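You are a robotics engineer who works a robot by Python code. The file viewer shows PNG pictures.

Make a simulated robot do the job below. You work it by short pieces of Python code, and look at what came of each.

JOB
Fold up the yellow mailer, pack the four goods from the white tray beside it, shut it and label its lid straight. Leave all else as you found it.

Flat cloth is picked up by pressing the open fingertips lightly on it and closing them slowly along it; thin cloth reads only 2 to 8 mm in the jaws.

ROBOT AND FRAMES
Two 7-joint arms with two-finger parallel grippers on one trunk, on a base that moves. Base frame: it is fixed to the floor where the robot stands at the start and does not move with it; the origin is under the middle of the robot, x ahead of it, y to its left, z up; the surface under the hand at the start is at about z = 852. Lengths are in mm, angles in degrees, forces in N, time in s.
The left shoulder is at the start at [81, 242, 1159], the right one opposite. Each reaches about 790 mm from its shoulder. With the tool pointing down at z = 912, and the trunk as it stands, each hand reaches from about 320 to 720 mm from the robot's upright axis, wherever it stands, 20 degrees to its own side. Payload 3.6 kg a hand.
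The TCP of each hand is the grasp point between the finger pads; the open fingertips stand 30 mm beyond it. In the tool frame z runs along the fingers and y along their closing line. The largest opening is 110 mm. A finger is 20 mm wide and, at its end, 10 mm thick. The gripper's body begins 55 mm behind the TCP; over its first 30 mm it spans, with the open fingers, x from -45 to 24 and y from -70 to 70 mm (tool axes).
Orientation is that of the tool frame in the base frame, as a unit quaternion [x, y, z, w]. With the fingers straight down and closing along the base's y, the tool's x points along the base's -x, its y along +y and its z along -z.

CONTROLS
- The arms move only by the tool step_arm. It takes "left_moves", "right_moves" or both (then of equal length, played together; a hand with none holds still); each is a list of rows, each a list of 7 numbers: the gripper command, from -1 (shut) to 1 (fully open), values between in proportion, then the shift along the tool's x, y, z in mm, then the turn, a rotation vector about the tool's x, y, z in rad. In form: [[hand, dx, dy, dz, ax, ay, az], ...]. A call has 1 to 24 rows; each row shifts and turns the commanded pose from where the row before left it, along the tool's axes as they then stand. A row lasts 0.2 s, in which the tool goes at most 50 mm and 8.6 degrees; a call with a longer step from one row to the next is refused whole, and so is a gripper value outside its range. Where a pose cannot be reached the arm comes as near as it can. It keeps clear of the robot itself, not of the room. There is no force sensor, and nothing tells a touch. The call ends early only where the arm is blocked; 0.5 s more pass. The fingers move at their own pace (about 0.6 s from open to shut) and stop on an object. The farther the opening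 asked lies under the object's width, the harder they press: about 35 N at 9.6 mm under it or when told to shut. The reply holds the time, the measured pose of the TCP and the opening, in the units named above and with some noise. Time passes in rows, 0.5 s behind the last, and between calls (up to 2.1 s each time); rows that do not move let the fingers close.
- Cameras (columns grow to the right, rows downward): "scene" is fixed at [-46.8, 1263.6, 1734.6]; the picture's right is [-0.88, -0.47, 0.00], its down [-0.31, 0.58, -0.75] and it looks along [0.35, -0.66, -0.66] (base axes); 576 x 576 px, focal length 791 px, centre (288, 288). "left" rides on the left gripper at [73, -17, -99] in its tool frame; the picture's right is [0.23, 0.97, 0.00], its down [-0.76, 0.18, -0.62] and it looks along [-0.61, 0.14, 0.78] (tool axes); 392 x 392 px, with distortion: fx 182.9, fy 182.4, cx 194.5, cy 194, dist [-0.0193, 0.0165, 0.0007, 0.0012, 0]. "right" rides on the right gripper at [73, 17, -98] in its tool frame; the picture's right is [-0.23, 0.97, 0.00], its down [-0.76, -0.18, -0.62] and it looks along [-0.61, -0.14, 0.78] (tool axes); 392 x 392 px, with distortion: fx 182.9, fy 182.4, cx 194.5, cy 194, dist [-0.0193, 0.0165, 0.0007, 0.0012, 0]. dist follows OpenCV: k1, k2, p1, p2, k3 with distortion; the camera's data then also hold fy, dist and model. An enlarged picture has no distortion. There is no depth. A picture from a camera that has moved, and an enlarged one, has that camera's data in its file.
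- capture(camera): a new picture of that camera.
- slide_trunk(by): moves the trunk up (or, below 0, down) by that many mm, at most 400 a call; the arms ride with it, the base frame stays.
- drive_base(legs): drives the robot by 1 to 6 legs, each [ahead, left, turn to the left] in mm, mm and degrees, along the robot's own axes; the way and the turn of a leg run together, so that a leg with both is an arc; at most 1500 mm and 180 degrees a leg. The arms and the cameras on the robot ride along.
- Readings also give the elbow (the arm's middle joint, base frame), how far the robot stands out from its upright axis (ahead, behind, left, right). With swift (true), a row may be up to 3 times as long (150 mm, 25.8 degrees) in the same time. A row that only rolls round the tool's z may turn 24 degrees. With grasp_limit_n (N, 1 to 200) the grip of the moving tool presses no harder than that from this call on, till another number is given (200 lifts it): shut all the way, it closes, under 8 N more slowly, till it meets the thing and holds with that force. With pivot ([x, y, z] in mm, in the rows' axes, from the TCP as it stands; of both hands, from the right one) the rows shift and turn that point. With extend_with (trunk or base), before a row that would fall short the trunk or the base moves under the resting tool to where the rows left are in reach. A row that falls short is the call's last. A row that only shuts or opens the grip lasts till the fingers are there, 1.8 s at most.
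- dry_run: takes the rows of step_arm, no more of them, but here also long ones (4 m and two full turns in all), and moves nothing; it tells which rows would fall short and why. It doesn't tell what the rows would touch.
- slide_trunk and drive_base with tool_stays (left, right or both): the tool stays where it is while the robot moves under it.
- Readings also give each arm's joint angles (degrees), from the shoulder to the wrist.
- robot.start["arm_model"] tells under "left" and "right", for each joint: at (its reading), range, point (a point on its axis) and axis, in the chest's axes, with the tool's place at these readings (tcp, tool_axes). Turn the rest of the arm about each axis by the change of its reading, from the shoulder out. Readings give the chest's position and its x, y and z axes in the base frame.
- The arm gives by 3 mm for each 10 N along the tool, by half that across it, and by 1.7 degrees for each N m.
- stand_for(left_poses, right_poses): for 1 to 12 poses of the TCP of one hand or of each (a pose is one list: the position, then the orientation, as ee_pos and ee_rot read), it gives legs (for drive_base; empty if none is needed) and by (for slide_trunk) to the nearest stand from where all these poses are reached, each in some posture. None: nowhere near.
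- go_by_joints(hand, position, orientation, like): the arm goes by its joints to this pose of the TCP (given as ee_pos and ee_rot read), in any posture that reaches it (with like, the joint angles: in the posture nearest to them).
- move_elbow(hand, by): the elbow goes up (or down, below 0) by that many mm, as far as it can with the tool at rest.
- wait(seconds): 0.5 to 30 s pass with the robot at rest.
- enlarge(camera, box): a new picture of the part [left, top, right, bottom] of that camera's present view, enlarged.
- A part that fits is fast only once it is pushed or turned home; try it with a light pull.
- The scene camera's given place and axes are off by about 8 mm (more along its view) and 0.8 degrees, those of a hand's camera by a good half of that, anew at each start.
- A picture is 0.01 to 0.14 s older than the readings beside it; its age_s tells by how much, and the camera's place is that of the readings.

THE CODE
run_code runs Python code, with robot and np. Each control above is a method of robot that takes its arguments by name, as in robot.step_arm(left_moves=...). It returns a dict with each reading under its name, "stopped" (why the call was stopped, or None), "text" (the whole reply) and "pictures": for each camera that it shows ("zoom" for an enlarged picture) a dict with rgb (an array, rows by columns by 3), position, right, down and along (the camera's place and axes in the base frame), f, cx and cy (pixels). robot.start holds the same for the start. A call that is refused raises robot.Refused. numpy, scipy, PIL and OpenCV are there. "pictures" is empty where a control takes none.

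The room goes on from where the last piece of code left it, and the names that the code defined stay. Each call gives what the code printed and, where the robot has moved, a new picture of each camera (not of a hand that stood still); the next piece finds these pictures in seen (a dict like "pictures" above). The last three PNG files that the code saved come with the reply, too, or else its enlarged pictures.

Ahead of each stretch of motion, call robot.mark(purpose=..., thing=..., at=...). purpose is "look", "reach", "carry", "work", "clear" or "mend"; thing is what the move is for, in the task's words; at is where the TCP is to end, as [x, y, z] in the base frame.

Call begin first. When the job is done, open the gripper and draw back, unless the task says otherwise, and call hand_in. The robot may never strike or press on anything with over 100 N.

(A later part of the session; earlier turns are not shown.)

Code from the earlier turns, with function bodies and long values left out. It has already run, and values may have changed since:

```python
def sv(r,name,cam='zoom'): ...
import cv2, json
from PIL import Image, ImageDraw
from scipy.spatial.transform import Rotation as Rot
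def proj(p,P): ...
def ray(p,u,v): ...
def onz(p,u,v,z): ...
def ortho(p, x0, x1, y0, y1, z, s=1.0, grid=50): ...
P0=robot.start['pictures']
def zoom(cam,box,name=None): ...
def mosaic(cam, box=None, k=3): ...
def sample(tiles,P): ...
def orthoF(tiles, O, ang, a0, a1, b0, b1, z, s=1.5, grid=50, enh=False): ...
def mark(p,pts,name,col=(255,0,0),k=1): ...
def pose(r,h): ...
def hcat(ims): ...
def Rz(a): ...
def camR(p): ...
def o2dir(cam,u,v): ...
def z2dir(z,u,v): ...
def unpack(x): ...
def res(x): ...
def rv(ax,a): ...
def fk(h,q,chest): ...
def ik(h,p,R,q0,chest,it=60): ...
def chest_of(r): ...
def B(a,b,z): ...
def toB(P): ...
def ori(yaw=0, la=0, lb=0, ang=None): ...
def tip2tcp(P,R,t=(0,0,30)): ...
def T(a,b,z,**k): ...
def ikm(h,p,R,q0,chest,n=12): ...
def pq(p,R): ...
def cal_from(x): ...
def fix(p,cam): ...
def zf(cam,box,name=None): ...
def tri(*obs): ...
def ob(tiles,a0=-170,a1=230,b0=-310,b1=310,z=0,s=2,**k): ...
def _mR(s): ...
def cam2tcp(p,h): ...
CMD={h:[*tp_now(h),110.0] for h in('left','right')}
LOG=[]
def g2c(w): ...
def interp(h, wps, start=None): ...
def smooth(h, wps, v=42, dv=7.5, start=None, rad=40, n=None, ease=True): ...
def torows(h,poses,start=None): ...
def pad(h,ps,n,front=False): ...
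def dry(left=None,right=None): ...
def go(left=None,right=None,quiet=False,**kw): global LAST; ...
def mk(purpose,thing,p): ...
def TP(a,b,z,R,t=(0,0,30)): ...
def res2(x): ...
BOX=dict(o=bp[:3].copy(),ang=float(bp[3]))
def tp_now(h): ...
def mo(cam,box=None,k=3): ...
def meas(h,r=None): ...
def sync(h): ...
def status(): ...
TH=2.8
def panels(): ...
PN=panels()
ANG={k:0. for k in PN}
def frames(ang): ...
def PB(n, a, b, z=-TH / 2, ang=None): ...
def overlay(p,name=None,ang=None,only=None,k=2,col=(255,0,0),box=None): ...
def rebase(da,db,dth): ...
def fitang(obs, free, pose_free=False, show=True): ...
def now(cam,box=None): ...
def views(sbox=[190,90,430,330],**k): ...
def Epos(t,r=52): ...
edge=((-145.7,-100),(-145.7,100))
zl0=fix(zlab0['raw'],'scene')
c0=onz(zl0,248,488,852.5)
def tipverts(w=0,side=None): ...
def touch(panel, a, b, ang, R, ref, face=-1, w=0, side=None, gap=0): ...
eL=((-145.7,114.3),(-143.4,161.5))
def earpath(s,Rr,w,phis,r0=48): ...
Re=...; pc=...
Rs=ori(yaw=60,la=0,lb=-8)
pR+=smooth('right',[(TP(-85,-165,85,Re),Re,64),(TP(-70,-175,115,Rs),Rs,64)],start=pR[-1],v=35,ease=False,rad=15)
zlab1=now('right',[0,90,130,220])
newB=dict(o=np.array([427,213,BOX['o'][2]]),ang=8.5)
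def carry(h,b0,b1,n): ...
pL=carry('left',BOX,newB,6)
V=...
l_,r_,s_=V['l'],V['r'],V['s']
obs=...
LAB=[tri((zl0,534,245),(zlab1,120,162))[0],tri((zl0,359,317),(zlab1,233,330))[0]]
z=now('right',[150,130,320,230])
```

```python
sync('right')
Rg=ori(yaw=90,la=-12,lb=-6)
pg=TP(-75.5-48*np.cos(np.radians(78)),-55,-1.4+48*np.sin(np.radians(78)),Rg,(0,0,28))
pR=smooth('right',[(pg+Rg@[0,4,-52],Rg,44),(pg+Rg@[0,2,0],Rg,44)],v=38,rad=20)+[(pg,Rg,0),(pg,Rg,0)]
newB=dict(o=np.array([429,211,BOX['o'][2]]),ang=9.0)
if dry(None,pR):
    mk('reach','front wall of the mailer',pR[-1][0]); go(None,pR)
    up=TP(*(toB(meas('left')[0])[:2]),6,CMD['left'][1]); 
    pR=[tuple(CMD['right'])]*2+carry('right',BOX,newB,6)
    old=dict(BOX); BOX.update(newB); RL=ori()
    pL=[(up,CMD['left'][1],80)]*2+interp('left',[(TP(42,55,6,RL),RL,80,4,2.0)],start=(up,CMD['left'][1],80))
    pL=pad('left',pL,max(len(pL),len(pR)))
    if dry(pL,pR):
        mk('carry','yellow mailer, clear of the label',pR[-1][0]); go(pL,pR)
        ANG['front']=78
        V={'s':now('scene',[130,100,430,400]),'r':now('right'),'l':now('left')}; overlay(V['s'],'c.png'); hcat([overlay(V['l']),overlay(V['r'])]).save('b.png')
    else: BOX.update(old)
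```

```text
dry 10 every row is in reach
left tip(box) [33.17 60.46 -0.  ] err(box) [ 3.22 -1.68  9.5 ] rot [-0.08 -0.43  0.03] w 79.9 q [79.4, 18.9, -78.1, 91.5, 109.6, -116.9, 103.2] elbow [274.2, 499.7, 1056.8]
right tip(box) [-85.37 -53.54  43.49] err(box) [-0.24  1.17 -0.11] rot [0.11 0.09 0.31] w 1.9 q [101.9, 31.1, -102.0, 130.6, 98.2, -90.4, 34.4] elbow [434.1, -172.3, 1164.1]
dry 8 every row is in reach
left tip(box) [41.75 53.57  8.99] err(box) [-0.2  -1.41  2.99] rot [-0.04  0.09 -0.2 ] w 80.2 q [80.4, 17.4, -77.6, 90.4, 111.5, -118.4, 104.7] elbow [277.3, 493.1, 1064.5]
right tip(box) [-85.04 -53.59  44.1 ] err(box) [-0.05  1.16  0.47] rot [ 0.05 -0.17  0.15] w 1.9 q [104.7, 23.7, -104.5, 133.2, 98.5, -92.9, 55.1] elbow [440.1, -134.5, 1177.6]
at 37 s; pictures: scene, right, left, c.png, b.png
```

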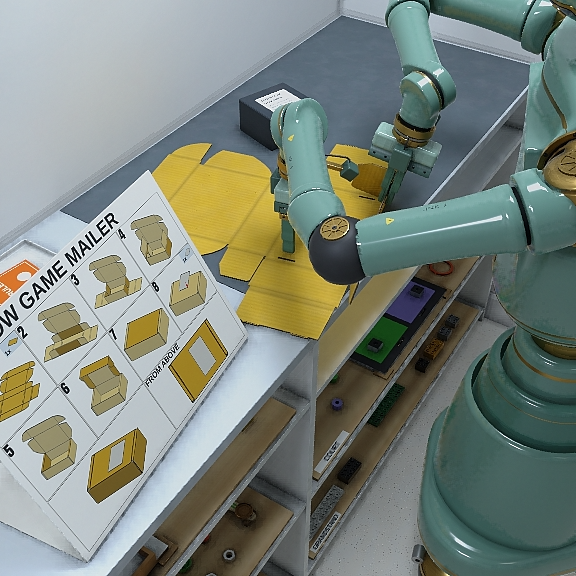

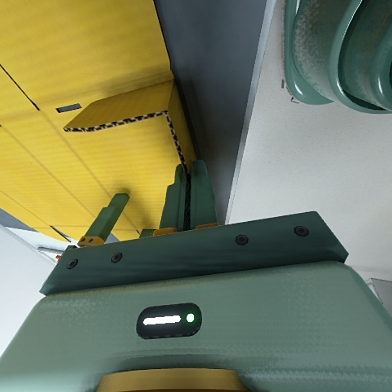

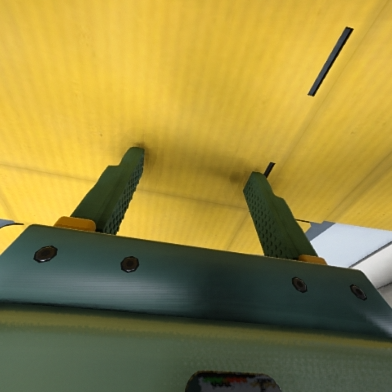

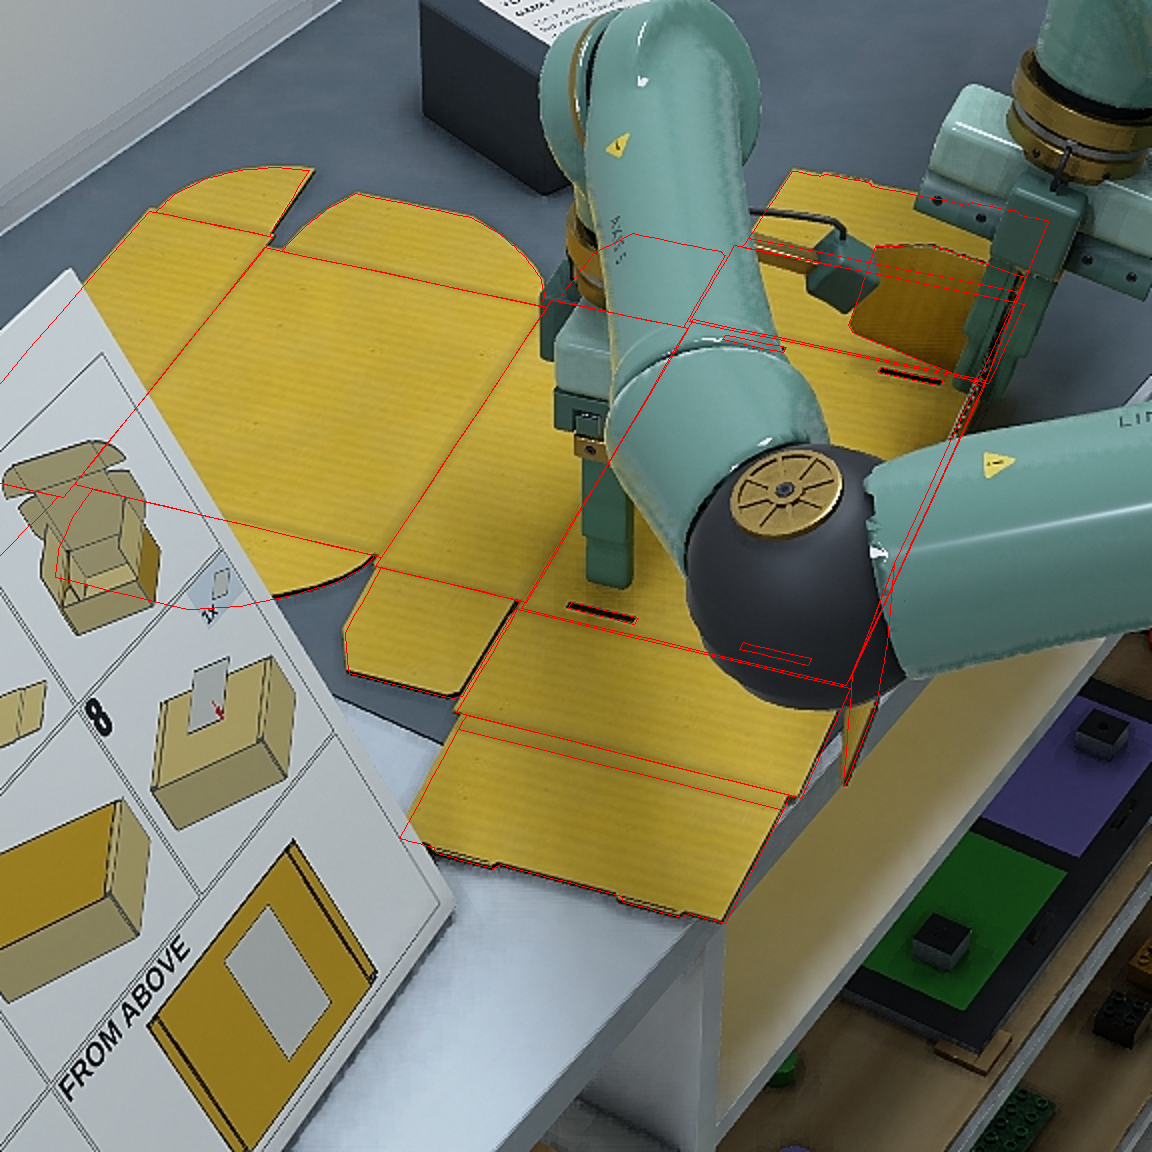

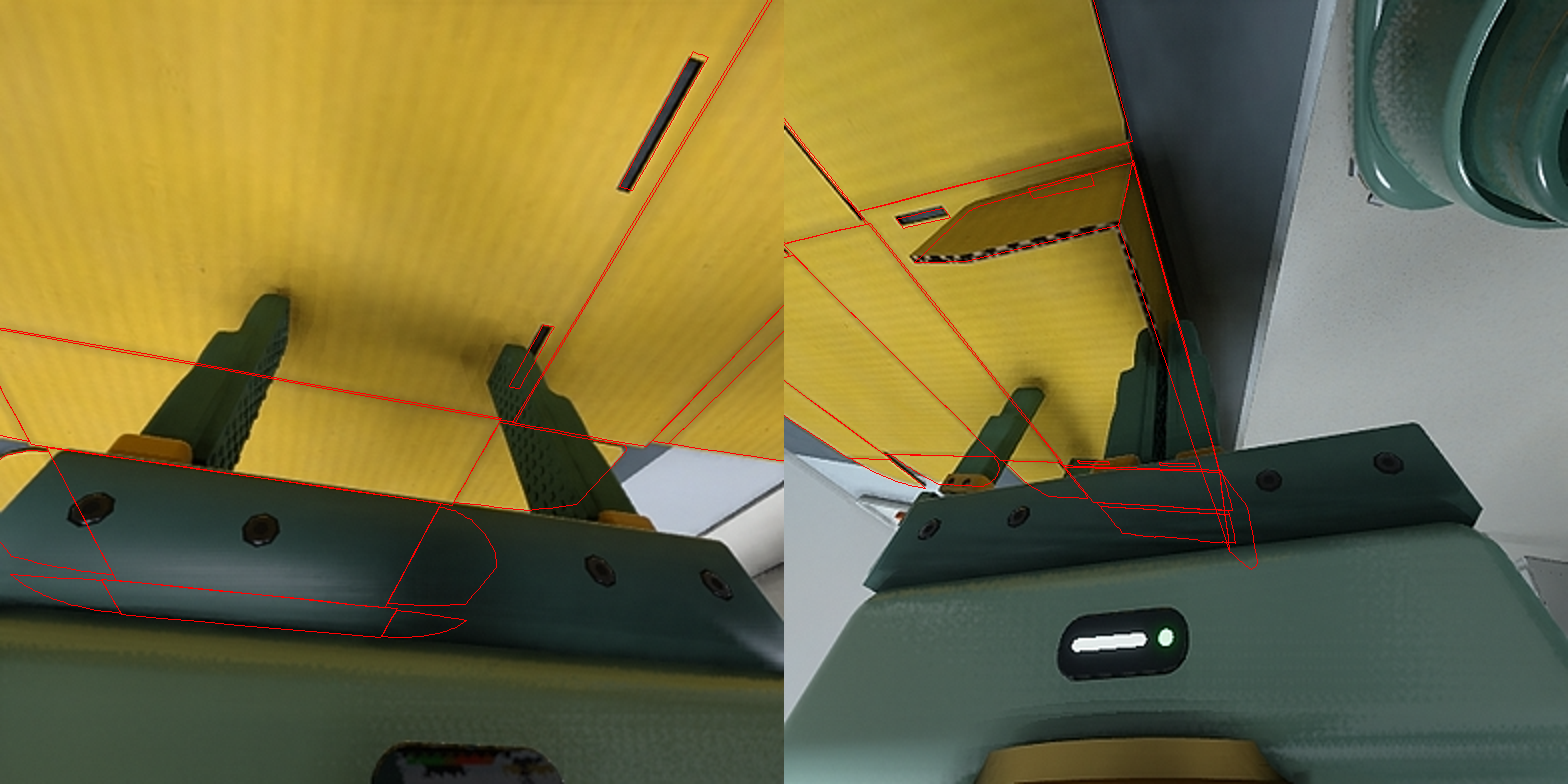

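```python
sync('left'); sync('right'); ANG['front']=70
pL=interp('left',[(TP(36,58,1,RL),RL,80,8),(TP(36,58,-9,RL),RL,80,5)])
p,R,_=CMD['right']
Rs=ori(yaw=0,lb=-4)
def scoop_start(panel_b,a,s,R,w=110,gap=3.5,zt=-3.3):
    pad_=np.array([0,np.sign(((R@[0,1,0])@Rz(BOX['ang']))[1])*s*w/2,30.])
    p=TP(a,s*(panel_b+gap),0,R,pad_); lo=(p+tipverts(w)@R.T)[:,2].min()
    return p+[0,0,BOX['o'][2]+zt-lo],pad_
ps,padR=scoop_start(186.4,100,-1,Rs,gap=5,zt=4)
pre=[(p,R,0)]*2+[(p+R@[0,3,0],R,40)]
pR=pre+smooth('right',[(p+R@[0,3,-50]+[0,0,15],R,60),(TP(0,-105,125,ori(yaw=45,la=-4,lb=-8)),ori(yaw=45,la=-4,lb=-8),110),(ps+[0,0,75],ori(yaw=3,lb=-4),110),(ps,Rs,110)],start=pre[-1],rad=30)
t_=np.radians
def earscoop(s,R_of,a,w0=110,bias=(2.2,3.5),crease=114.3,r0=72.1):
    out=[]
    for th,rr,ext,w in [(0,r0-0.5,0,w0),(2,r0-bias[0],0,w0),(7,r0-bias[0]-.3,0,w0),(15,r0-bias[0]-.7,0,w0),(27,r0-bias[1],0,w0),(41,r0-bias[1]-0.5,0,w0),(55,r0-5,2,w0),(70,r0-6,6,w0)]:
        R=R_of(th); sg=np.sign(((R@[0,1,0])@Rz(BOX['ang']))[1])*s
        out.append((TP(a,s*(crease+rr*np.cos(t_(th))),-2.3+rr*np.sin(t_(th)),R,(0,sg*w/2,30-ext)),R,w))
    return out
Rof=lambda th: ori(yaw=0,lb=-4-np.clip((th-15)/150,0,1)*21)
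def earpress(name,s,R_of,a,seq):
    out=[]
    for th,l,w in seq:
        R=R_of(th); sg=int(np.sign(((R@[0,1,0])@Rz(BOX['ang']))[1])*s)
        out.append((touch(name,a,s*(114.3+l),{name:th},R,(0,sg*w/2,29.7),w=w,side=sg),R,w))
    return out
fold=earscoop(-1,Rof,100)+earpress('bearR',-1,Rof,100,[(86,56,92),(102,53,72),(118,51,54),(134,50,40),(150,50,36),(164,50,36),(174,50,36),(178,50,36)])
dry(pL,pR); dry(pL[-1:],pR[-1:]+fold)
```

```text
dry 20 every row is in reach
dry 17 every row is in reach
at 37 s; pictures: scene
```

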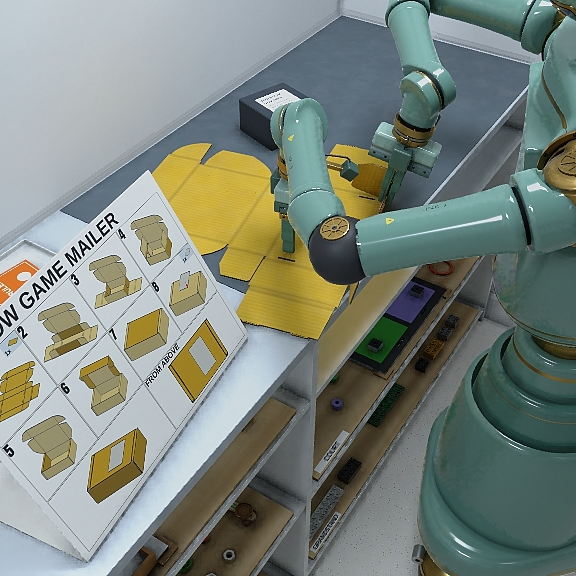

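```python
def gboxes(h,w):
    s=-1 if h=='left' else 1; G={}
    for sg,n in((1,'+'),(-1,'-')):
        G['tip'+n]=((0,sg*(w/2+5),19),(10,5,11)); G['shank'+n]=((0,sg*(w/2+7.5),-16),(10,7.5,24)); G['clamp'+n]=((0,sg*(w/2+7),-47),(13,9,8))
    G['body']=((0,0,-83),(23.5,70,28)); G['motor']=((-34,0,-86),(11,19,26)); G['flange']=((0,0,-160),(40,40,50))
    G['cam']=((83,s*19,-110),(19,19,19)); G['brk']=((52,s*12,-122),(16,9,10))
    return G
def sdbox(P,c,hs):
    d=np.abs(P-c)-hs; return np.linalg.norm(np.maximum(d,0),axis=1)+np.minimum(d.max(1),0)
_PP={}
def ppts(n):
    if n not in _PP:
        pg=np.array(PN[n][3],float); E_=np.vstack([np.linspace(u,v,max(2,int(np.linalg.norm(u-v)/3)+1)) for u,v in zip(pg,np.roll(pg,-1,0))])
        g=np.array([(a,b) for a in np.arange(pg[:,0].min(),pg[:,0].max(),5) for b in np.arange(pg[:,1].min(),pg[:,1].max(),5) if cv2.pointPolygonTest(pg.astype(np.float32),(float(a),float(b)),False)>0]).reshape(-1,2)
        V_=np.vstack([E_,g]); _PP[n]=np.c_[V_,np.full(len(V_),-TH/2)]
    return _PP[n]
def grid3(o,u,v,st=8): return np.array([np.array(o)+a*np.array(u)+b*np.array(v) for a in np.linspace(0,1,int(np.linalg.norm(u)/st)+2) for b in np.linspace(0,1,int(np.linalg.norm(v)/st)+2)])
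# board top corner: on the plane through the right foot, square to the foot line
f0=np.array([418.2,517.5,851]); f1=onz(fix(P0['scene'],'scene'),86,562,851); ub=(f1-f0)/np.linalg.norm(f1-f0)
scf=fix(P0['scene'],'scene'); d_=ray(scf,149,171); BT=scf['position']+d_*((f0-scf['position'])@ub)/(d_@ub); print('board',f0,f1,BT)
ul=LAB[1]-LAB[0]; vl=np.cross(ul,[0,0,1.]); vl*=np.sign(vl[0])*115/np.linalg.norm(vl)
OBST={'label':grid3(LAB[0],ul,vl,5),'disp':grid3([646.5,37.7,852],[-44,-109,0],[0,0,72]),'disp2':grid3([646.5,37.7,852],[97,-38,0],[0,0,72]),'board':grid3(f0,f1-f0,BT-f0,12),'boardb':grid3([2*BT[0]-f0[0],f0[1]+10,851],f1-f0,BT-[2*BT[0]-f0[0],f0[1]+10,851],12)}
def clear(h,poses,angs=None,lim=6,skip=(),other=None,sub=2):
    out={}; prev=CMD[h]
    for i,ps in enumerate(poses):
        A=dict(ANG)
        if angs is not None: A.update(angs[i] if isinstance(angs,list) else angs)
        Fm=frames(A); S={n:BOX['o']+(ppts(n)@Fm[n][0].T+Fm[n][1])@Rz(BOX['ang']).T for n in PN if n not in skip}; S.update({k:v for k,v in OBST.items() if k not in skip})
        if other is not None:
            ho='left' if h=='right' else 'right'; po=other[min(i,len(other)-1)]
            S['OTHER']=np.vstack([po[0]+(np.array(c)+np.array(hs)*np.array([(a,b,c_) for a in np.linspace(-1,1,5) for b in np.linspace(-1,1,9) for c_ in np.linspace(-1,1,5)]))@po[1].T for c,hs in gboxes(ho,po[2]).values()])
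        for f in (np.arange(1,sub+1)/sub if (i>0 and not isinstance(angs,list)) else [1]):
            p=prev[0]+(ps[0]-prev[0])*f; R=prev[1]@Rot.from_rotvec(Rot.from_matrix(prev[1].T@ps[1]).as_rotvec()*f).as_matrix()
            G=gboxes(h,ps[2])
            for n,W in S.items():
                L=(W-p)@R
                if np.linalg.norm(L-[0,0,-80],axis=1).min()>190: continue
                for g,(c,hs) in G.items():
                    d=sdbox(L,np.array(c),np.array(hs)).min()-(TH/2 if n in PN else 0)
                    if d<(lim if n!='OTHER' else 15) and d<out.get((n,g),(99,))[0]: out[(n,g)]=(round(float(d),1),i)
            for g,(c,hs) in G.items():
                zmin=(p+R@np.array(c))[2]-np.abs(R[2])@np.array(hs)-852.5
                if zmin<lim and zmin<out.get(('table',g),(99,))[0]: out[('table',g)]=(round(float(zmin),1),i)
        prev=ps
    print(h,'close:',out)
clear('right',pR[3:],other=pL[-1:]); clear('right',fold,skip=('bearR',),other=pL[-1:])
```

```text
board [418.2 517.5 851. ] [392.7  930.26 851.  ] [ 560.94  526.32 1113.99]
right close: {}
right close: {('back', 'tip+'): (5.5, 0), ('table', 'tip-'): (-0.2, 0), ('back', 'tip-'): (0.3, 15)}
at 37 s; pictures: none, as the robot has not moved
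```

```python
mk('reach','back right ear of the mailer',pR[-1][0]); go(pL,pR)
V={'r':now('right',[60,90,330,300])}; overlay(V['r'],'a.png',only=['bear','base','outer'])
TRx=mo('right',[0,40,392,260]); ob(TRx,20,160,-240,-40,s=5,grid=10).save('b.png')
```

```text
left tip(box) [36.99 58.18 -0.02] err(box) [0.83 0.17 8.97] rot [ 0.02 -0.32 -0.13] w 80.1 q [79.1, 18.6, -77.9, 91.9, 109.7, -117.4, 104.4] elbow [274.2, 496.4, 1057.2]
right tip(box) [  99.04 -137.45    8.51] err(box) [-0.96 -0.9   0.22] rot [-0.03 -0.    0.14] w 109.9 q [104.2, 31.1, -110.1, 89.9, 119.1, -81.2, 85.0] elbow [436.2, -176.4, 1171.2]
at 42 s; pictures: scene, right, left, a.png, b.png
```

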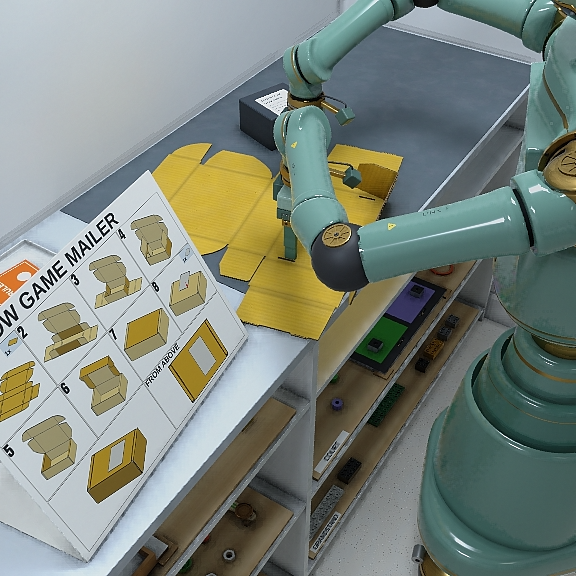

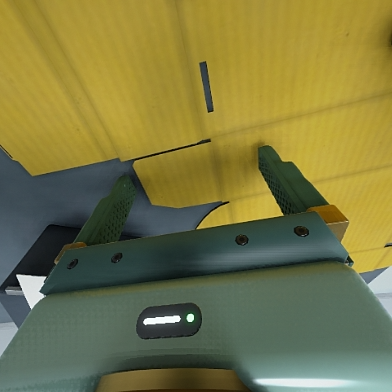

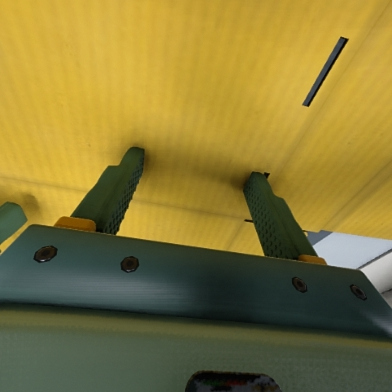

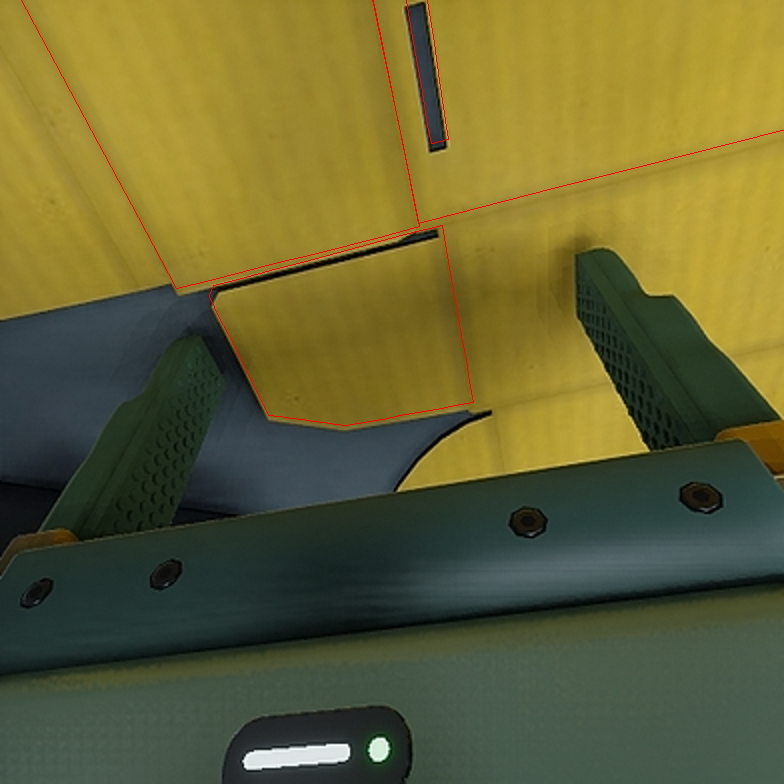

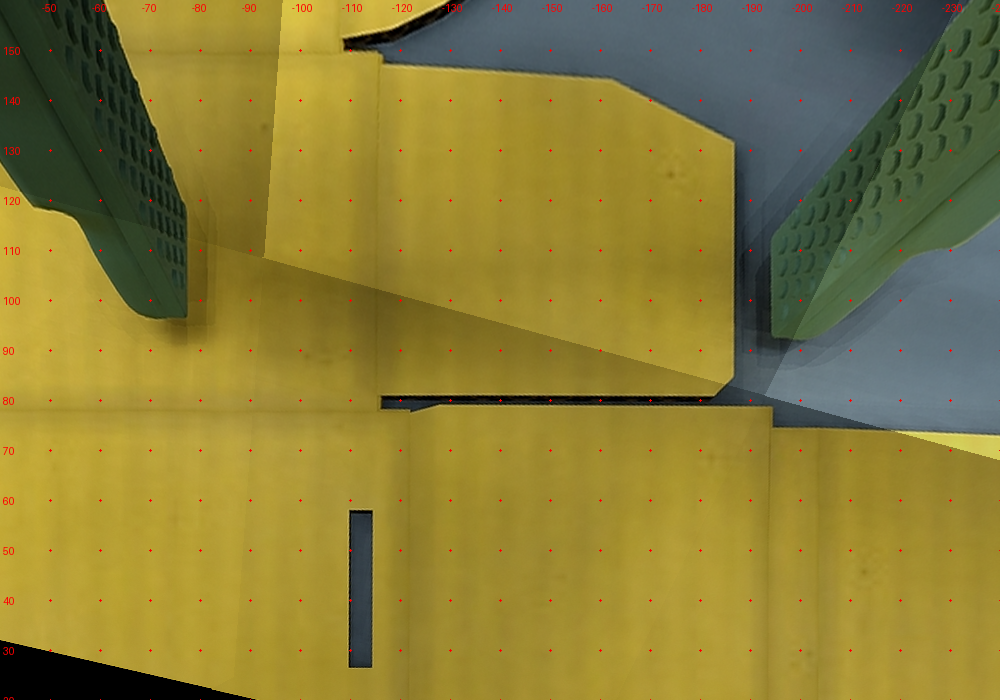

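```python
sync('right'); rebase(1.5,-0.5,0)
pd,_=scoop_start(186.4,100,-1,Rs,gap=3,zt=-3.7)
fold=earscoop(-1,Rof,100)
fold[0]=(fold[0][0]+[0,0,pd[2]-fold[0][0][2]+0.2],Rs,110)
p1=[(pd,Rs,110),fold[0],fold[0]]+fold[1:5]
mk('work','back right ear of the mailer',p1[-1][0]); go(None,p1)
ANG['bearR']=27; V={'r':now('right',[60,90,330,300])}; overlay(V['r'],'a.png',only=['bear','base','outer'])
```

```text
left tip(box) [35.91 58.74  0.33] err(box) [1.26 0.26 9.33] rot [-0.03 -0.29 -0.04] w 80.1 q [79.1, 18.7, -77.8, 91.9, 109.7, -117.4, 104.4] elbow [274.2, 496.4, 1057.2]
right tip(box) [ 101.67 -124.86   35.08] err(box) [ 1.48 -3.72  0.83] rot [-0.86 -0.36 -0.08] w 109.9 q [106.5, 29.8, -108.8, 89.0, 122.4, -83.5, 86.1] elbow [436.2, -169.7, 1182.0]
at 44 s; pictures: scene, right, a.png
```

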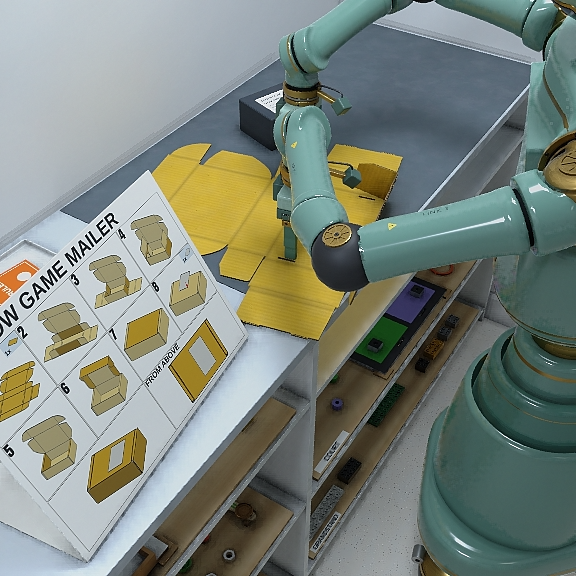

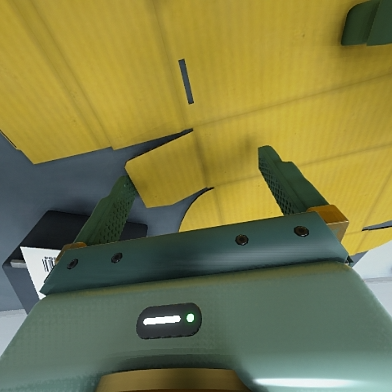

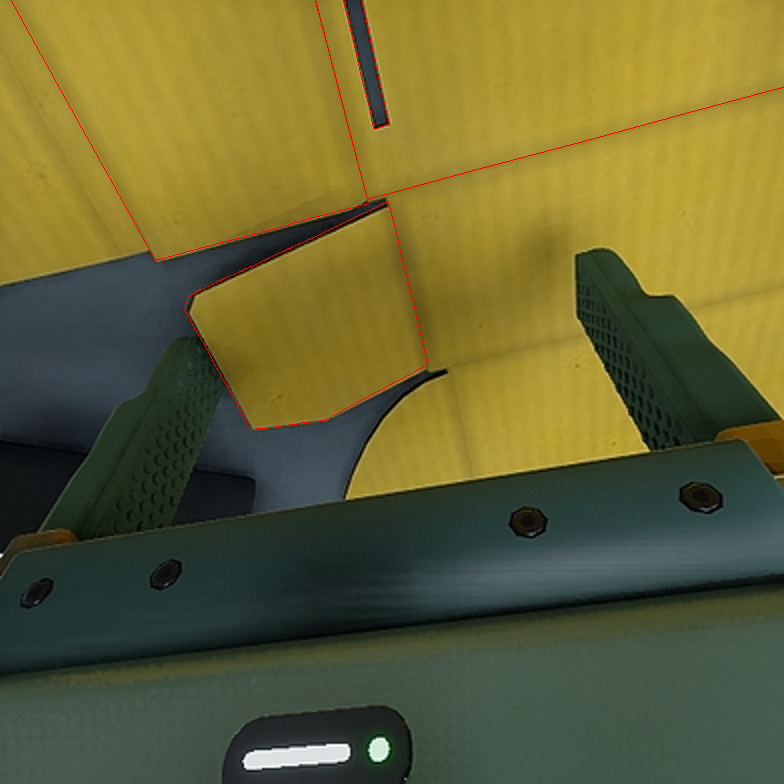

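```python
p2=fold[5:]+earpress('bearR',-1,Rof,100,[(86,56,92),(102,53,72),(118,51,54),(134,50,40),(150,50,36),(164,50,36),(174,50,36),(178,50,36)])
p2+=[p2[-1]]*3
p3=earpress('bearR',-1,Rof,100,[(168,50,36),(148,50,36),(126,52,50),(104,56,70),(84,62,70),(72,66,70)])
if dry(None,p2+p3):
    mk('work','back right ear of the mailer',p2[-1][0]); go(None,p2)
    Vp={'r':now('right',[60,60,330,300])}; ANG['bearR']=174; i1=overlay(Vp['r'],only=['bear'])
    mk('clear','back right ear of the mailer',p3[-1][0]); go(None,p3)
    ANG['bearR']=88; V={'r':now('right',[60,60,330,300])}; hcat([i1,overlay(V['r'],only=['bear','base'])]).save('a.png')
```

```text
dry 20 every row is in reach
left tip(box) [35.67 58.42 -0.24] err(box) [ 0.97 -0.03  8.76] rot [-0.1  -0.38  0.02] w 80.1 q [79.0, 18.6, -77.8, 91.8, 109.6, -117.3, 104.4] elbow [274.2, 496.4, 1057.2]
right tip(box) [101.57 -48.76  15.85] err(box) [ 1.44 -0.66  3.99] rot [-0.12 -0.26 -0.01] w 35.5 q [95.1, 30.3, -99.1, 87.0, 117.8, -66.4, 75.5] elbow [433.9, -171.0, 1130.2]
left tip(box) [35.64 59.07  0.2 ] err(box) [0.99 0.56 9.2 ] rot [ 0.02 -0.28 -0.04] w 80.1 q [79.1, 18.6, -77.9, 91.8, 109.7, -117.4, 104.5] elbow [269.9, 498.7, 1058.1]
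right tip(box) [ 101.12 -100.94   66.99] err(box) [ 1.11  0.61 -0.95] rot [ 0.35  0.01 -0.07] w 69.9 q [107.0, 31.6, -104.4, 89.8, 125.7, -81.4, 83.7] elbow [434.2, -175.6, 1184.0]
at 49 s; pictures: scene, right, a.png
```

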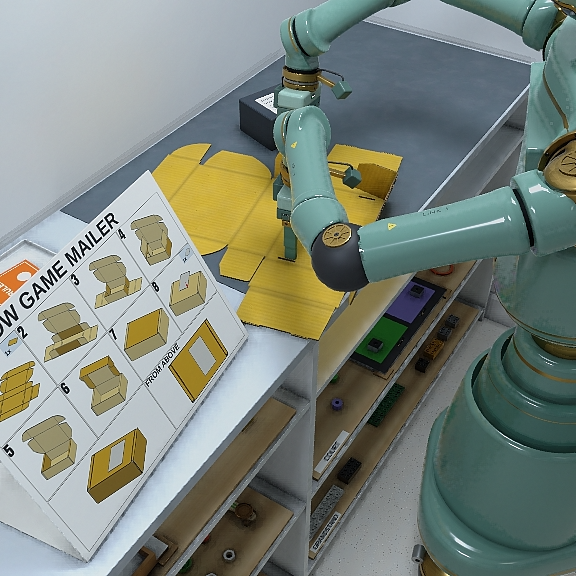

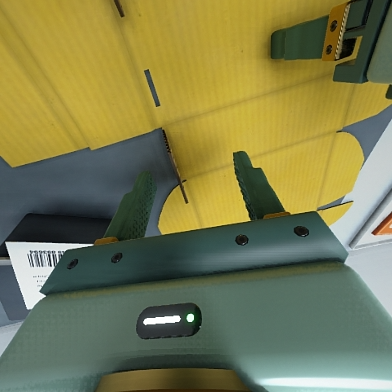

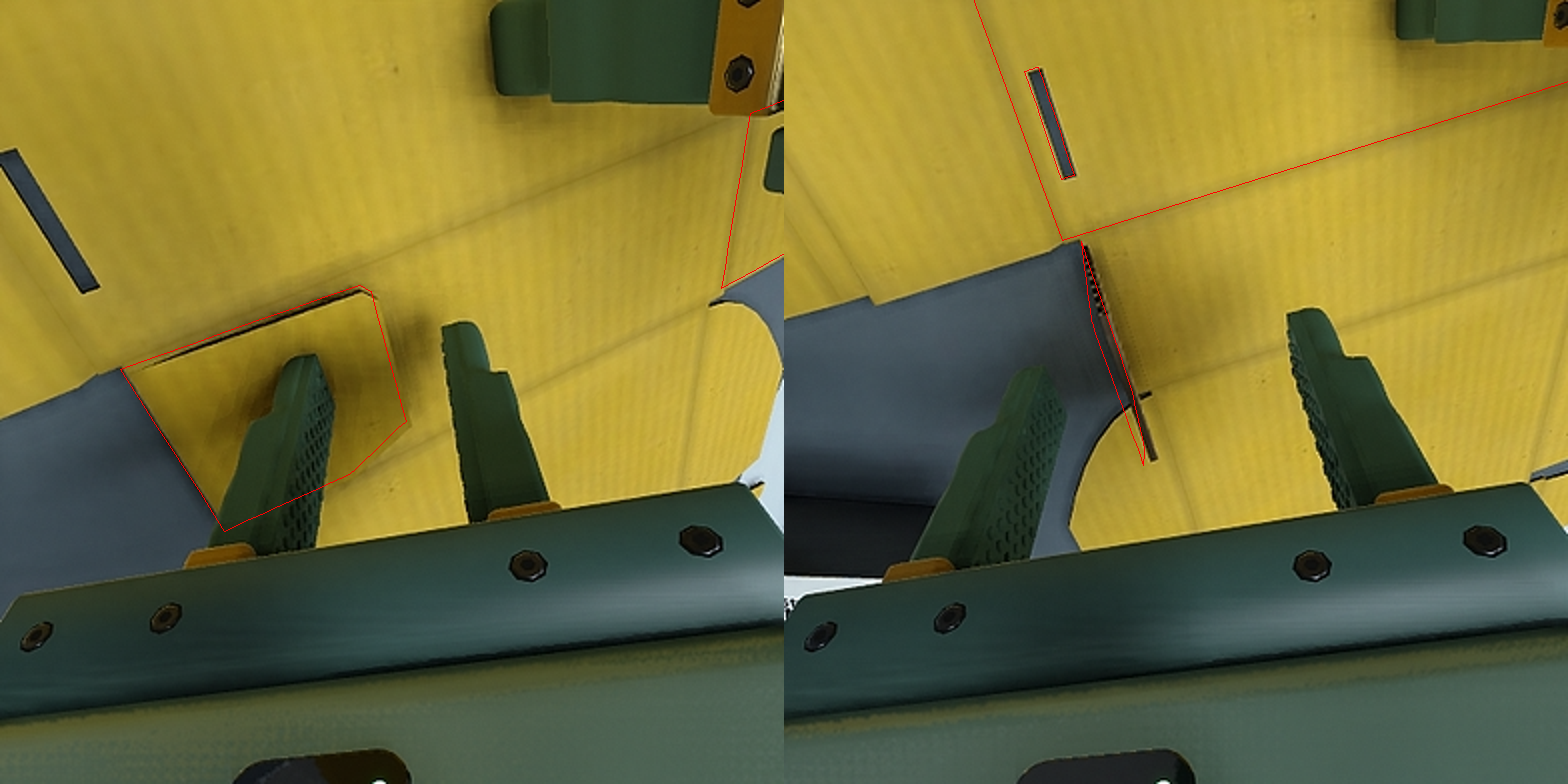

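```python
ANG.update(bearR=90,front=70)
RH=ori()
pR=smooth('right',[(TP(85,-95,100,ori(lb=-6)),ori(lb=-6),70),(TP(5,-55,85,RH),RH,70),(TP(-15,-42,45,RH),RH,70),(TP(-15,-42,3,RH),RH,70)],v=32,rad=25)+[(TP(-15,-42,-4,RH),RH,70),(TP(-15,-42,-9,RH),RH,70)]
ReL0=ori(yaw=-90,la=-4,lb=8); ReL=ori(yaw=-90,la=-10,lb=12)
st=earpath(1,ReL0,30,[-50])[0]
pL=smooth('left',[(TP(30,70,45,RL),RL,80),(TP(-30,130,110,ori(yaw=-40)),ori(yaw=-40),30),(st[0]+Rz(BOX['ang'])@[0,3,50],ori(yaw=-82,la=-4,lb=8),30),st],rad=25)
sw=earpath(1,ReL0,30,[-24])+earpath(1,ReL0,48,[-2])
for ph,f in((21,.25),(44,.5),(67,.75),(90,1),(110,1),(128,1)):
    sw+=earpath(1,ori(yaw=-90,la=-4-6*f,lb=8+4*f),62,[ph])
pcL=TP(-83,71,46,ReL,(0,0,22))
sw+=[(pcL+Rz(BOX['ang'])@[-2,0,0],ReL,58),(pcL,ReL,30),(pcL,ReL,3),(pcL,ReL,3)]
dry(pL,pR); dry(pL[-1:]+sw,pR[-1:])
clear('left',pL[1:],other=pR[1:]); clear('right',pR); clear('left',sw,skip=('fearL',),other=pR[-1:])
```

```text
dry 16 left hand would fall short: row 14 (row 14: joint 4 at its end (1 is at the shoulder); short by 11.0 mm and 3.0 degrees; another posture of the arm reaches the last pose; with extend_with the robot looks for a place from which the rows are in reach)
dry 13 every row is in reach
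left close: {('OTHER', 'body'): (10.6, 3)}
right close: {('base', 'tip+'): (-5.1, 10), ('base', 'tip-'): (-5.1, 10), ('table', 'tip+'): (-6.2, 10), ('table', 'tip-'): (-6.2, 10), ('fearR', 'body'): (1.1, 10)}
left close: {('front', 'tip-'): (-4.3, 10), ('front', 'shank-'): (-5.0, 11)}
at 49 s; pictures: scene
```

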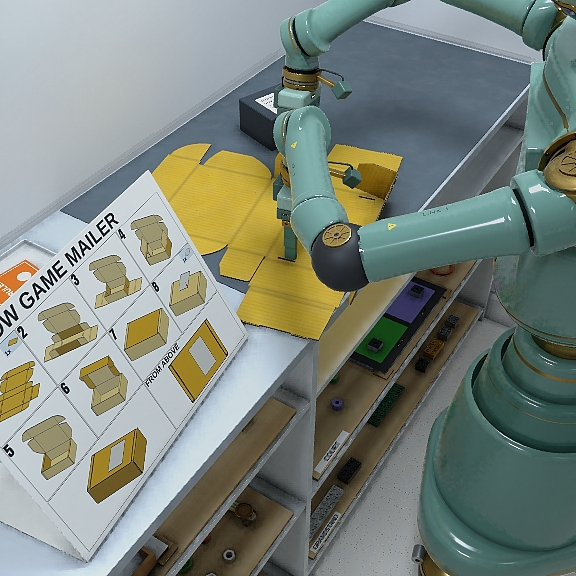

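```python
ReL0=ori(yaw=-90,la=5,lb=4)
st=earpath(1,ReL0,16,[-52])[0]
pL=smooth('left',[(TP(30,74,45,RL),RL,80),(TP(-30,135,105,ori(yaw=-40,la=3)),ori(yaw=-40,la=3),16),(st[0]+Rz(BOX['ang'])@[0,3,46],ori(yaw=-82,la=6,lb=4),16),st],rad=25)
sw=earpath(1,ReL0,24,[-24])+earpath(1,ori(yaw=-90,la=2,lb=6),46,[-2])
for ph,f in((21,.25),(44,.5),(67,.75),(90,1),(110,1),(128,1)):
    sw+=earpath(1,ori(yaw=-90,la=1-11*f,lb=8+4*f),62,[ph])
sw+=[(pcL+Rz(BOX['ang'])@[-2,0,0],ReL,58),(pcL,ReL,30),(pcL,ReL,3),(pcL,ReL,3),(pcL,ReL,3)]
clear('left',pL[1:],other=pR[1:])
if dry(pL,pR) and dry(pL[-1:]+sw,pR[-1:]):
    mk('reach','front left ear of the mailer',pL[-1][0]); go(pL,pR)
    V={'r':now('right'),'l':now('left')}; hcat([overlay(V['l']),overlay(V['r'])]).save('b.png')
```

```text
left close: {('fearL', 'shank+'): (5.2, 13)}
dry 15 every row is in reach
dry 14 every row is in reach
left tip(box) [-139.79  144.04   28.89] err(box) [0.71 0.6  0.17] rot [ 0.17  0.04 -0.21] w 15.9 q [60.2, 42.2, -59.8, 135.7, 128.6, -137.8, 41.2] elbow [162.5, 592.0, 1010.8]
right tip(box) [-12.87 -40.78   0.17] err(box) [1.96 1.18 9.16] rot [ 0.09 -0.32 -0.05] w 70.2 q [108.0, 16.4, -114.8, 104.7, 114.1, -78.4, 113.6] elbow [440.9, -100.1, 1190.1]
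at 53 s; pictures: scene, right, left, b.png
```

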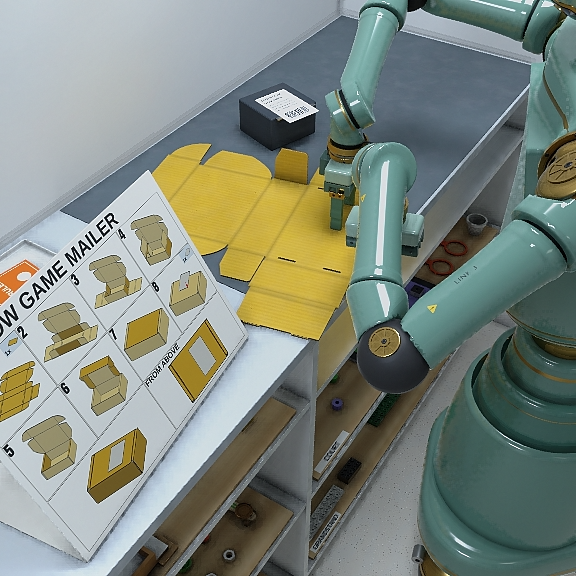

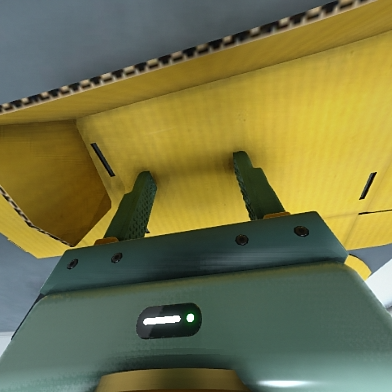

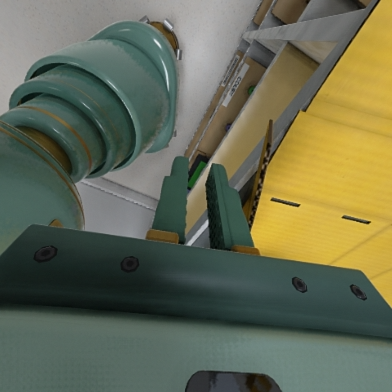

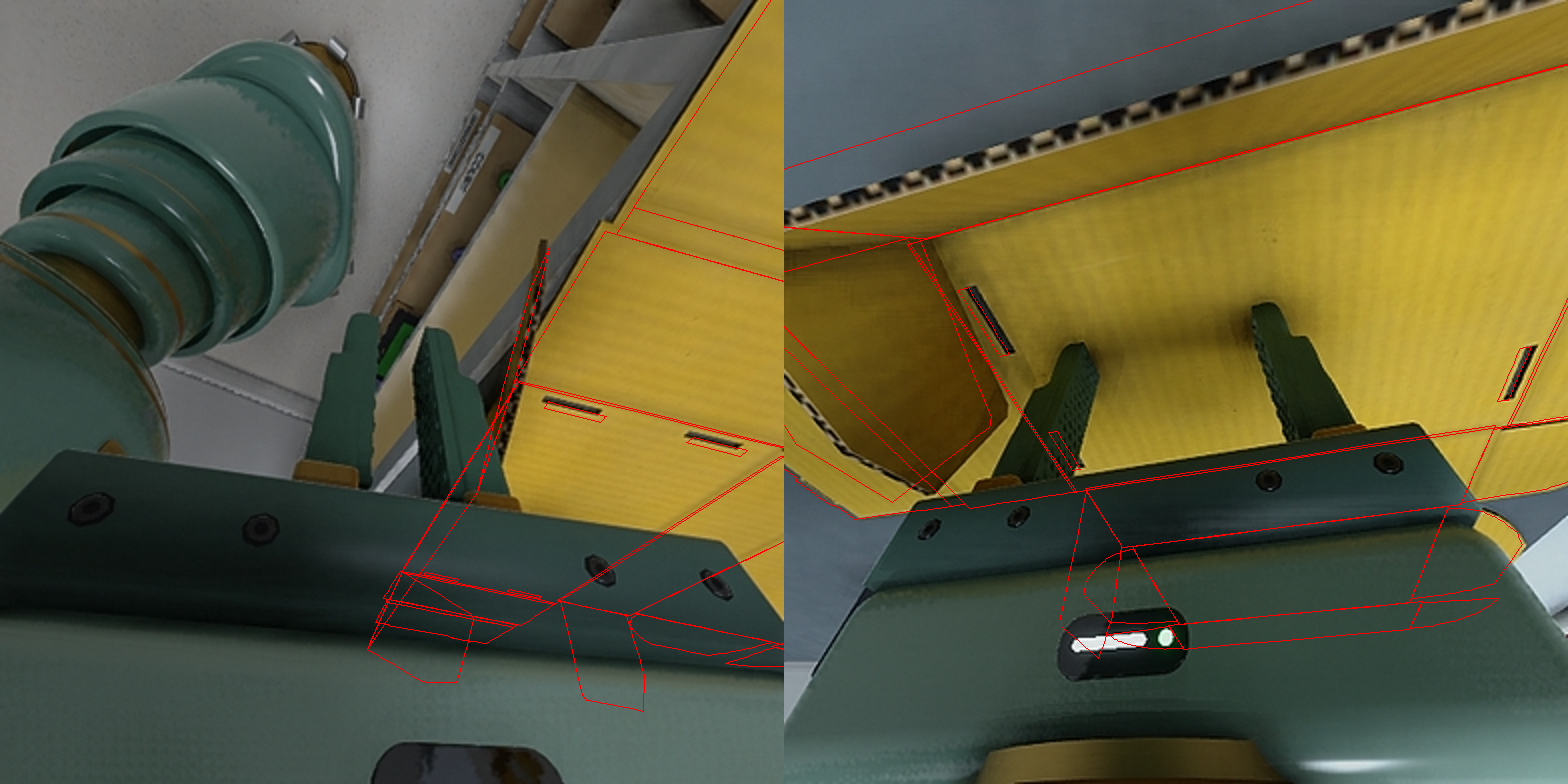

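```python
l_,r_=V['l'],V['r']
def R2(u,v): return (u-784)/2,v/2
obs=[(l_,'base',(-56,111.3,0),543/2,401/2),(l_,'base',(-24.5,111.3,0),601/2,413/2),(l_,'base',(24.5,111.3,0),686/2,435/2),(l_,'base',(56,111.3,0),742/2,447/2),
(r_,'base',(-56,-111.3,0),*R2(970,287)),(r_,'base',(-24.5,-111.3,0),*R2(1011,353)),(r_,'base',(24.5,111.3,0),*R2(1532,346)),(r_,'base',(56,111.3,0),*R2(1508,399)),
(r_,'front',edge,*R2(790,218)),(r_,'front',edge,*R2(1540,8)),(r_,'fearR',(-130.7,-186.4),*R2(928,492)),(l_,'fearL',(-130.7,186.4),542/2,240/2)]
fitang(obs[:-1],['front','fearR'],True)
```

```text
{'front': np.float64(77.3), 'fearR': np.float64(88.8), 'da': np.float64(-1.7), 'db': np.float64(2.4), 'dth': np.float64(0.2)} max res 1.5 {'o': array([428.49, 212.83, 855.3 ]), 'ang': np.float64(9.215753875308359)}
at 53 s; pictures: none, as the robot has not moved
```

```python
ims=[]
for r_,t_ in LOG[-5:-1]:
    p=fix(r_['pictures']['scene'],'scene'); im=overlay(p,only=['front'],k=6).crop((350*6,140*6,420*6,230*6)); ims.append(im)
hcat(ims).save('a.png')
```

```text
Traceback (most recent call last):
  File "code45", line 4, in <module>
    p=fix(r_['pictures']['scene'],'scene'); im=overlay(p,only=['front'],k=6).crop((350*6,140*6,420*6,230*6)); ims.append(im)
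          ~~~~~~~~~~~~~~^^^^^^^^^
KeyError: 'scene'
at 53 s; pictures: none, as the robot has not moved
```

```python
sync('left')
ReL=ori(yaw=-90,la=-1,lb=14); pcL=TP(-75,72,46,ReL,(0,0,22))
sw=earpath(1,ReL0,24,[-24])+earpath(1,ori(yaw=-90,la=2,lb=6),46,[-2])
for ph,f in((21,.25),(44,.5),(67,.75),(90,1),(110,1),(128,1)):
    q=earpath(1,ori(yaw=-90,la=1-5*f,lb=8+6*f),58,[ph])[0]; sw.append((q[0]+Rz(BOX['ang'])@[4*f,0,0],q[1],q[2]))
sw+=[(pcL+Rz(BOX['ang'])@[-3,0,0],ReL,54),(pcL,ReL,30)]+[(pcL,ReL,3)]*4
bk=[(pcL,ReL,30),(pcL+Rz(BOX['ang'])@[-5,4,0],ReL,64)]+earpath(1,ori(yaw=-90,la=-3,lb=12),66,[118,92,66,48])
clear('left',sw,skip=('fearL',),other=[CMD['right']])
if dry(sw+bk):
    mk('work','front left ear of the mailer',sw[-1][0]); go(sw)
    mk('clear','front left ear of the mailer',bk[-1][0]); go(bk)
    ANG.update(fearL=88,front=80)
    V={'r':now('right'),'l':now('left')}; hcat([overlay(V['l']),overlay(V['r'])]).save('b.png')
```

```text
left close: {('front', 'tip-'): (-2.5, 13), ('front', 'shank-'): (-3.4, 13)}
dry 20 every row is in reach
left tip(box) [-72.52  70.34  37.29] err(box) [ 1.92  0.17 -0.94] rot [ 0.2  -0.77  0.2 ] w 9.1 q [56.0, 29.1, -52.5, 125.8, 115.9, -134.2, 32.9] elbow [188.9, 541.1, 976.0]
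right tip(box) [-11.48 -43.19   0.08] err(box) [1.81 1.1  9.08] rot [ 0.09 -0.3  -0.05] w 70.2 q [107.8, 16.4, -114.9, 104.6, 114.0, -78.3, 113.6] elbow [442.0, -99.1, 1190.6]
left tip(box) [-91.1  145.17  43.33] err(box) [-0.33  0.65 -0.81] rot [-0.05 -0.17  0.03] w 65.8 q [50.8, 42.4, -44.3, 133.8, 120.0, -133.7, 27.1] elbow [134.1, 588.2, 989.5]
right tip(box) [-11.55 -43.19   0.2 ] err(box) [1.74 1.1  9.2 ] rot [ 0.09 -0.32 -0.05] w 70.2 q [107.9, 16.4, -114.8, 104.7, 114.0, -78.4, 113.6] elbow [439.2, -96.0, 1187.6]
at 58 s; pictures: scene, left, b.png
```

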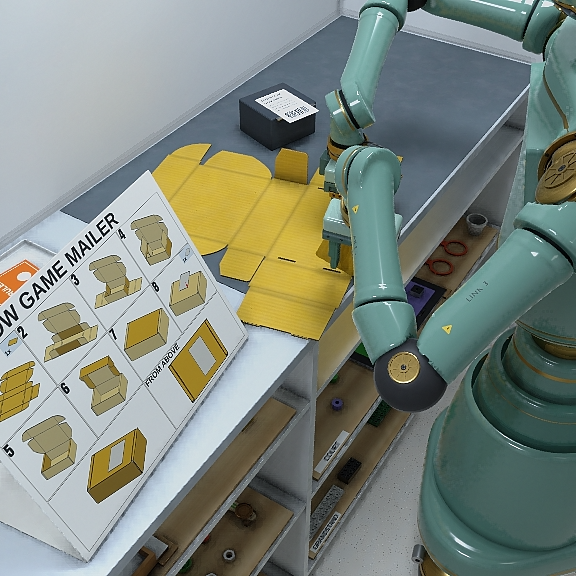

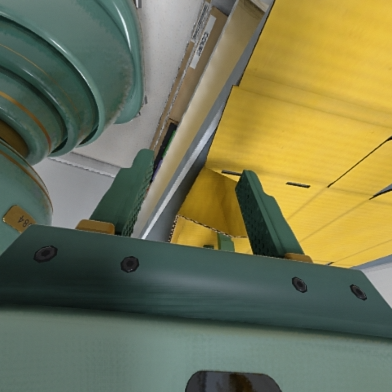

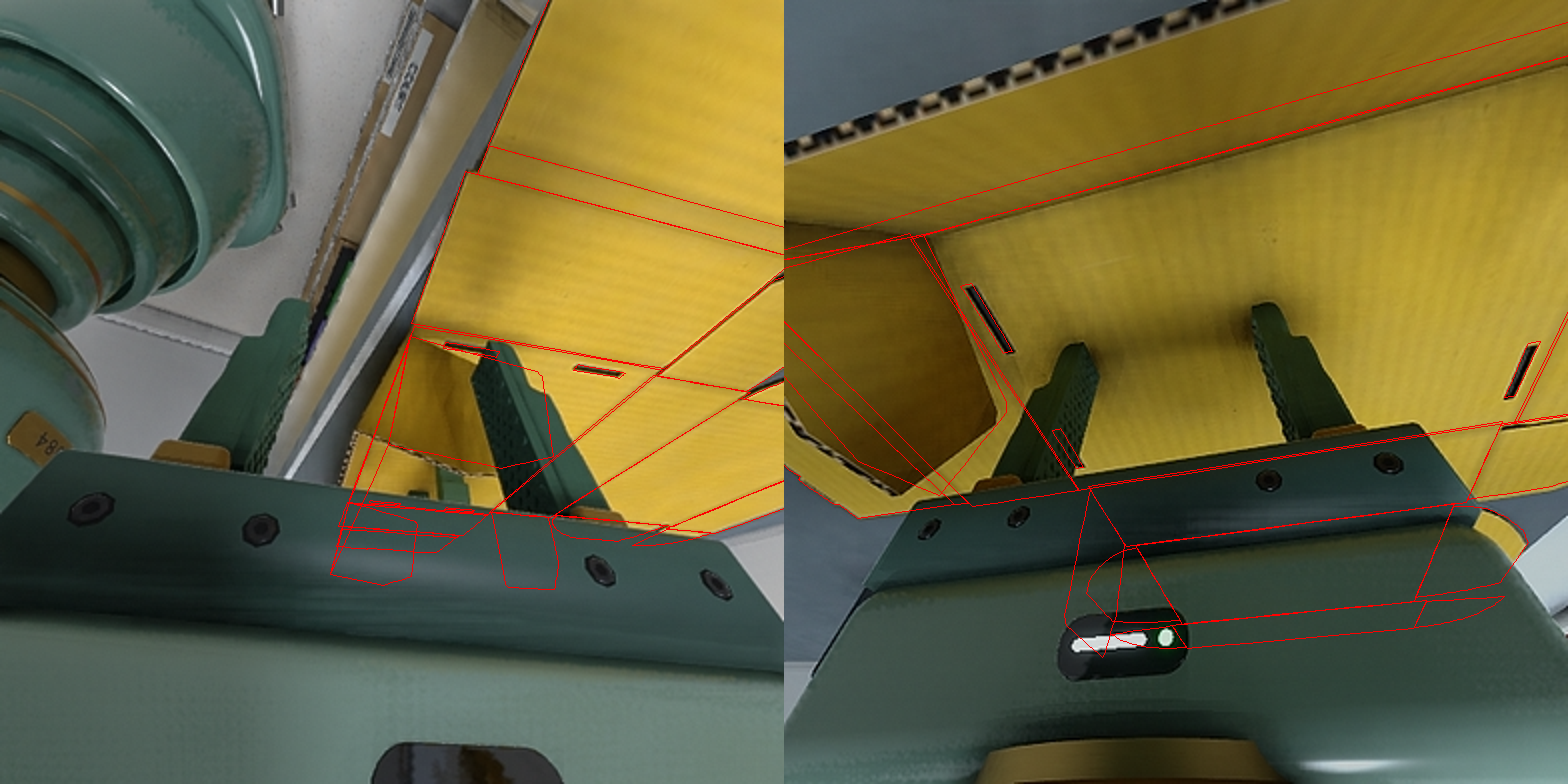

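```python
l_,r_=V['l'],V['r']
obs=[(r_,'front',edge,*R2(790,150)),(r_,'front',edge,*R2(1260,2)),(r_,'fearR',(-130.7,-186.4),*R2(893,493)),(l_,'fearL',eL,365/2,437/2),(l_,'fearL',eL,470/2,471/2)]
fitang(obs,['front','fearR','fearL'])
RsL=ori(yaw=0,lb=4)
psL,_=scoop_start(186.4,100,1,RsL,gap=5,zt=4)
p,R,w=CMD['left']
pL=smooth('left',[(TP(-85,160,95,ori(yaw=-80,lb=8)),ori(yaw=-80,lb=8),80),(TP(20,160,110,ori(yaw=-30,lb=5)),ori(yaw=-30,lb=5),110),(psL+[0,0,55],RsL,110),(psL,RsL,110)],rad=25)
RofL=lambda th: ori(yaw=0,lb=4+np.clip((th-15)/150,0,1)*21)
foldL=earscoop(1,RofL,100,bias=(1.8,2.6))+earpress('bearL',1,RofL,100,[(86,56,92),(102,53,72),(118,51,54),(134,50,40),(150,50,36),(164,50,36),(174,50,36)])
dry(pL); dry(pL[-1:]+foldL); clear('left',pL,other=[CMD['right']]); clear('left',foldL,skip=('bearL',),other=[CMD['right']])
```

```text
{'front': np.float64(69.7), 'fearR': np.float64(89.2), 'fearL': np.float64(83.9)} max res 1.2 {'o': array([428.49, 212.83, 855.3 ]), 'ang': np.float64(9.215753875308359)}
Traceback (most recent call last):
  File "code47", line 10, in <module>
    foldL=earscoop(1,RofL,100,bias=(1.8,2.6))+earpress('bearL',1,RofL,100,[(86,56,92),(102,53,72),(118,51,54),(134,50,40),(150,50,36),(164,50,36),(174,50,36)])
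          ~~~~~~~~^^^^^^^^^^^^^^^^^^^^^^^^^^^
  File "code37", line 18, in earscoop
    out.append((TP(a,s*(crease+rr*np.cos(t_(th))),-2.3+rr*np.sin(t_(th)),R,(0,sg*w/2,30-ext)),R,w))
                                         ~~^^^^
TypeError: 'dict' object is not callable
at 58 s; pictures: none, as the robot has not moved
```

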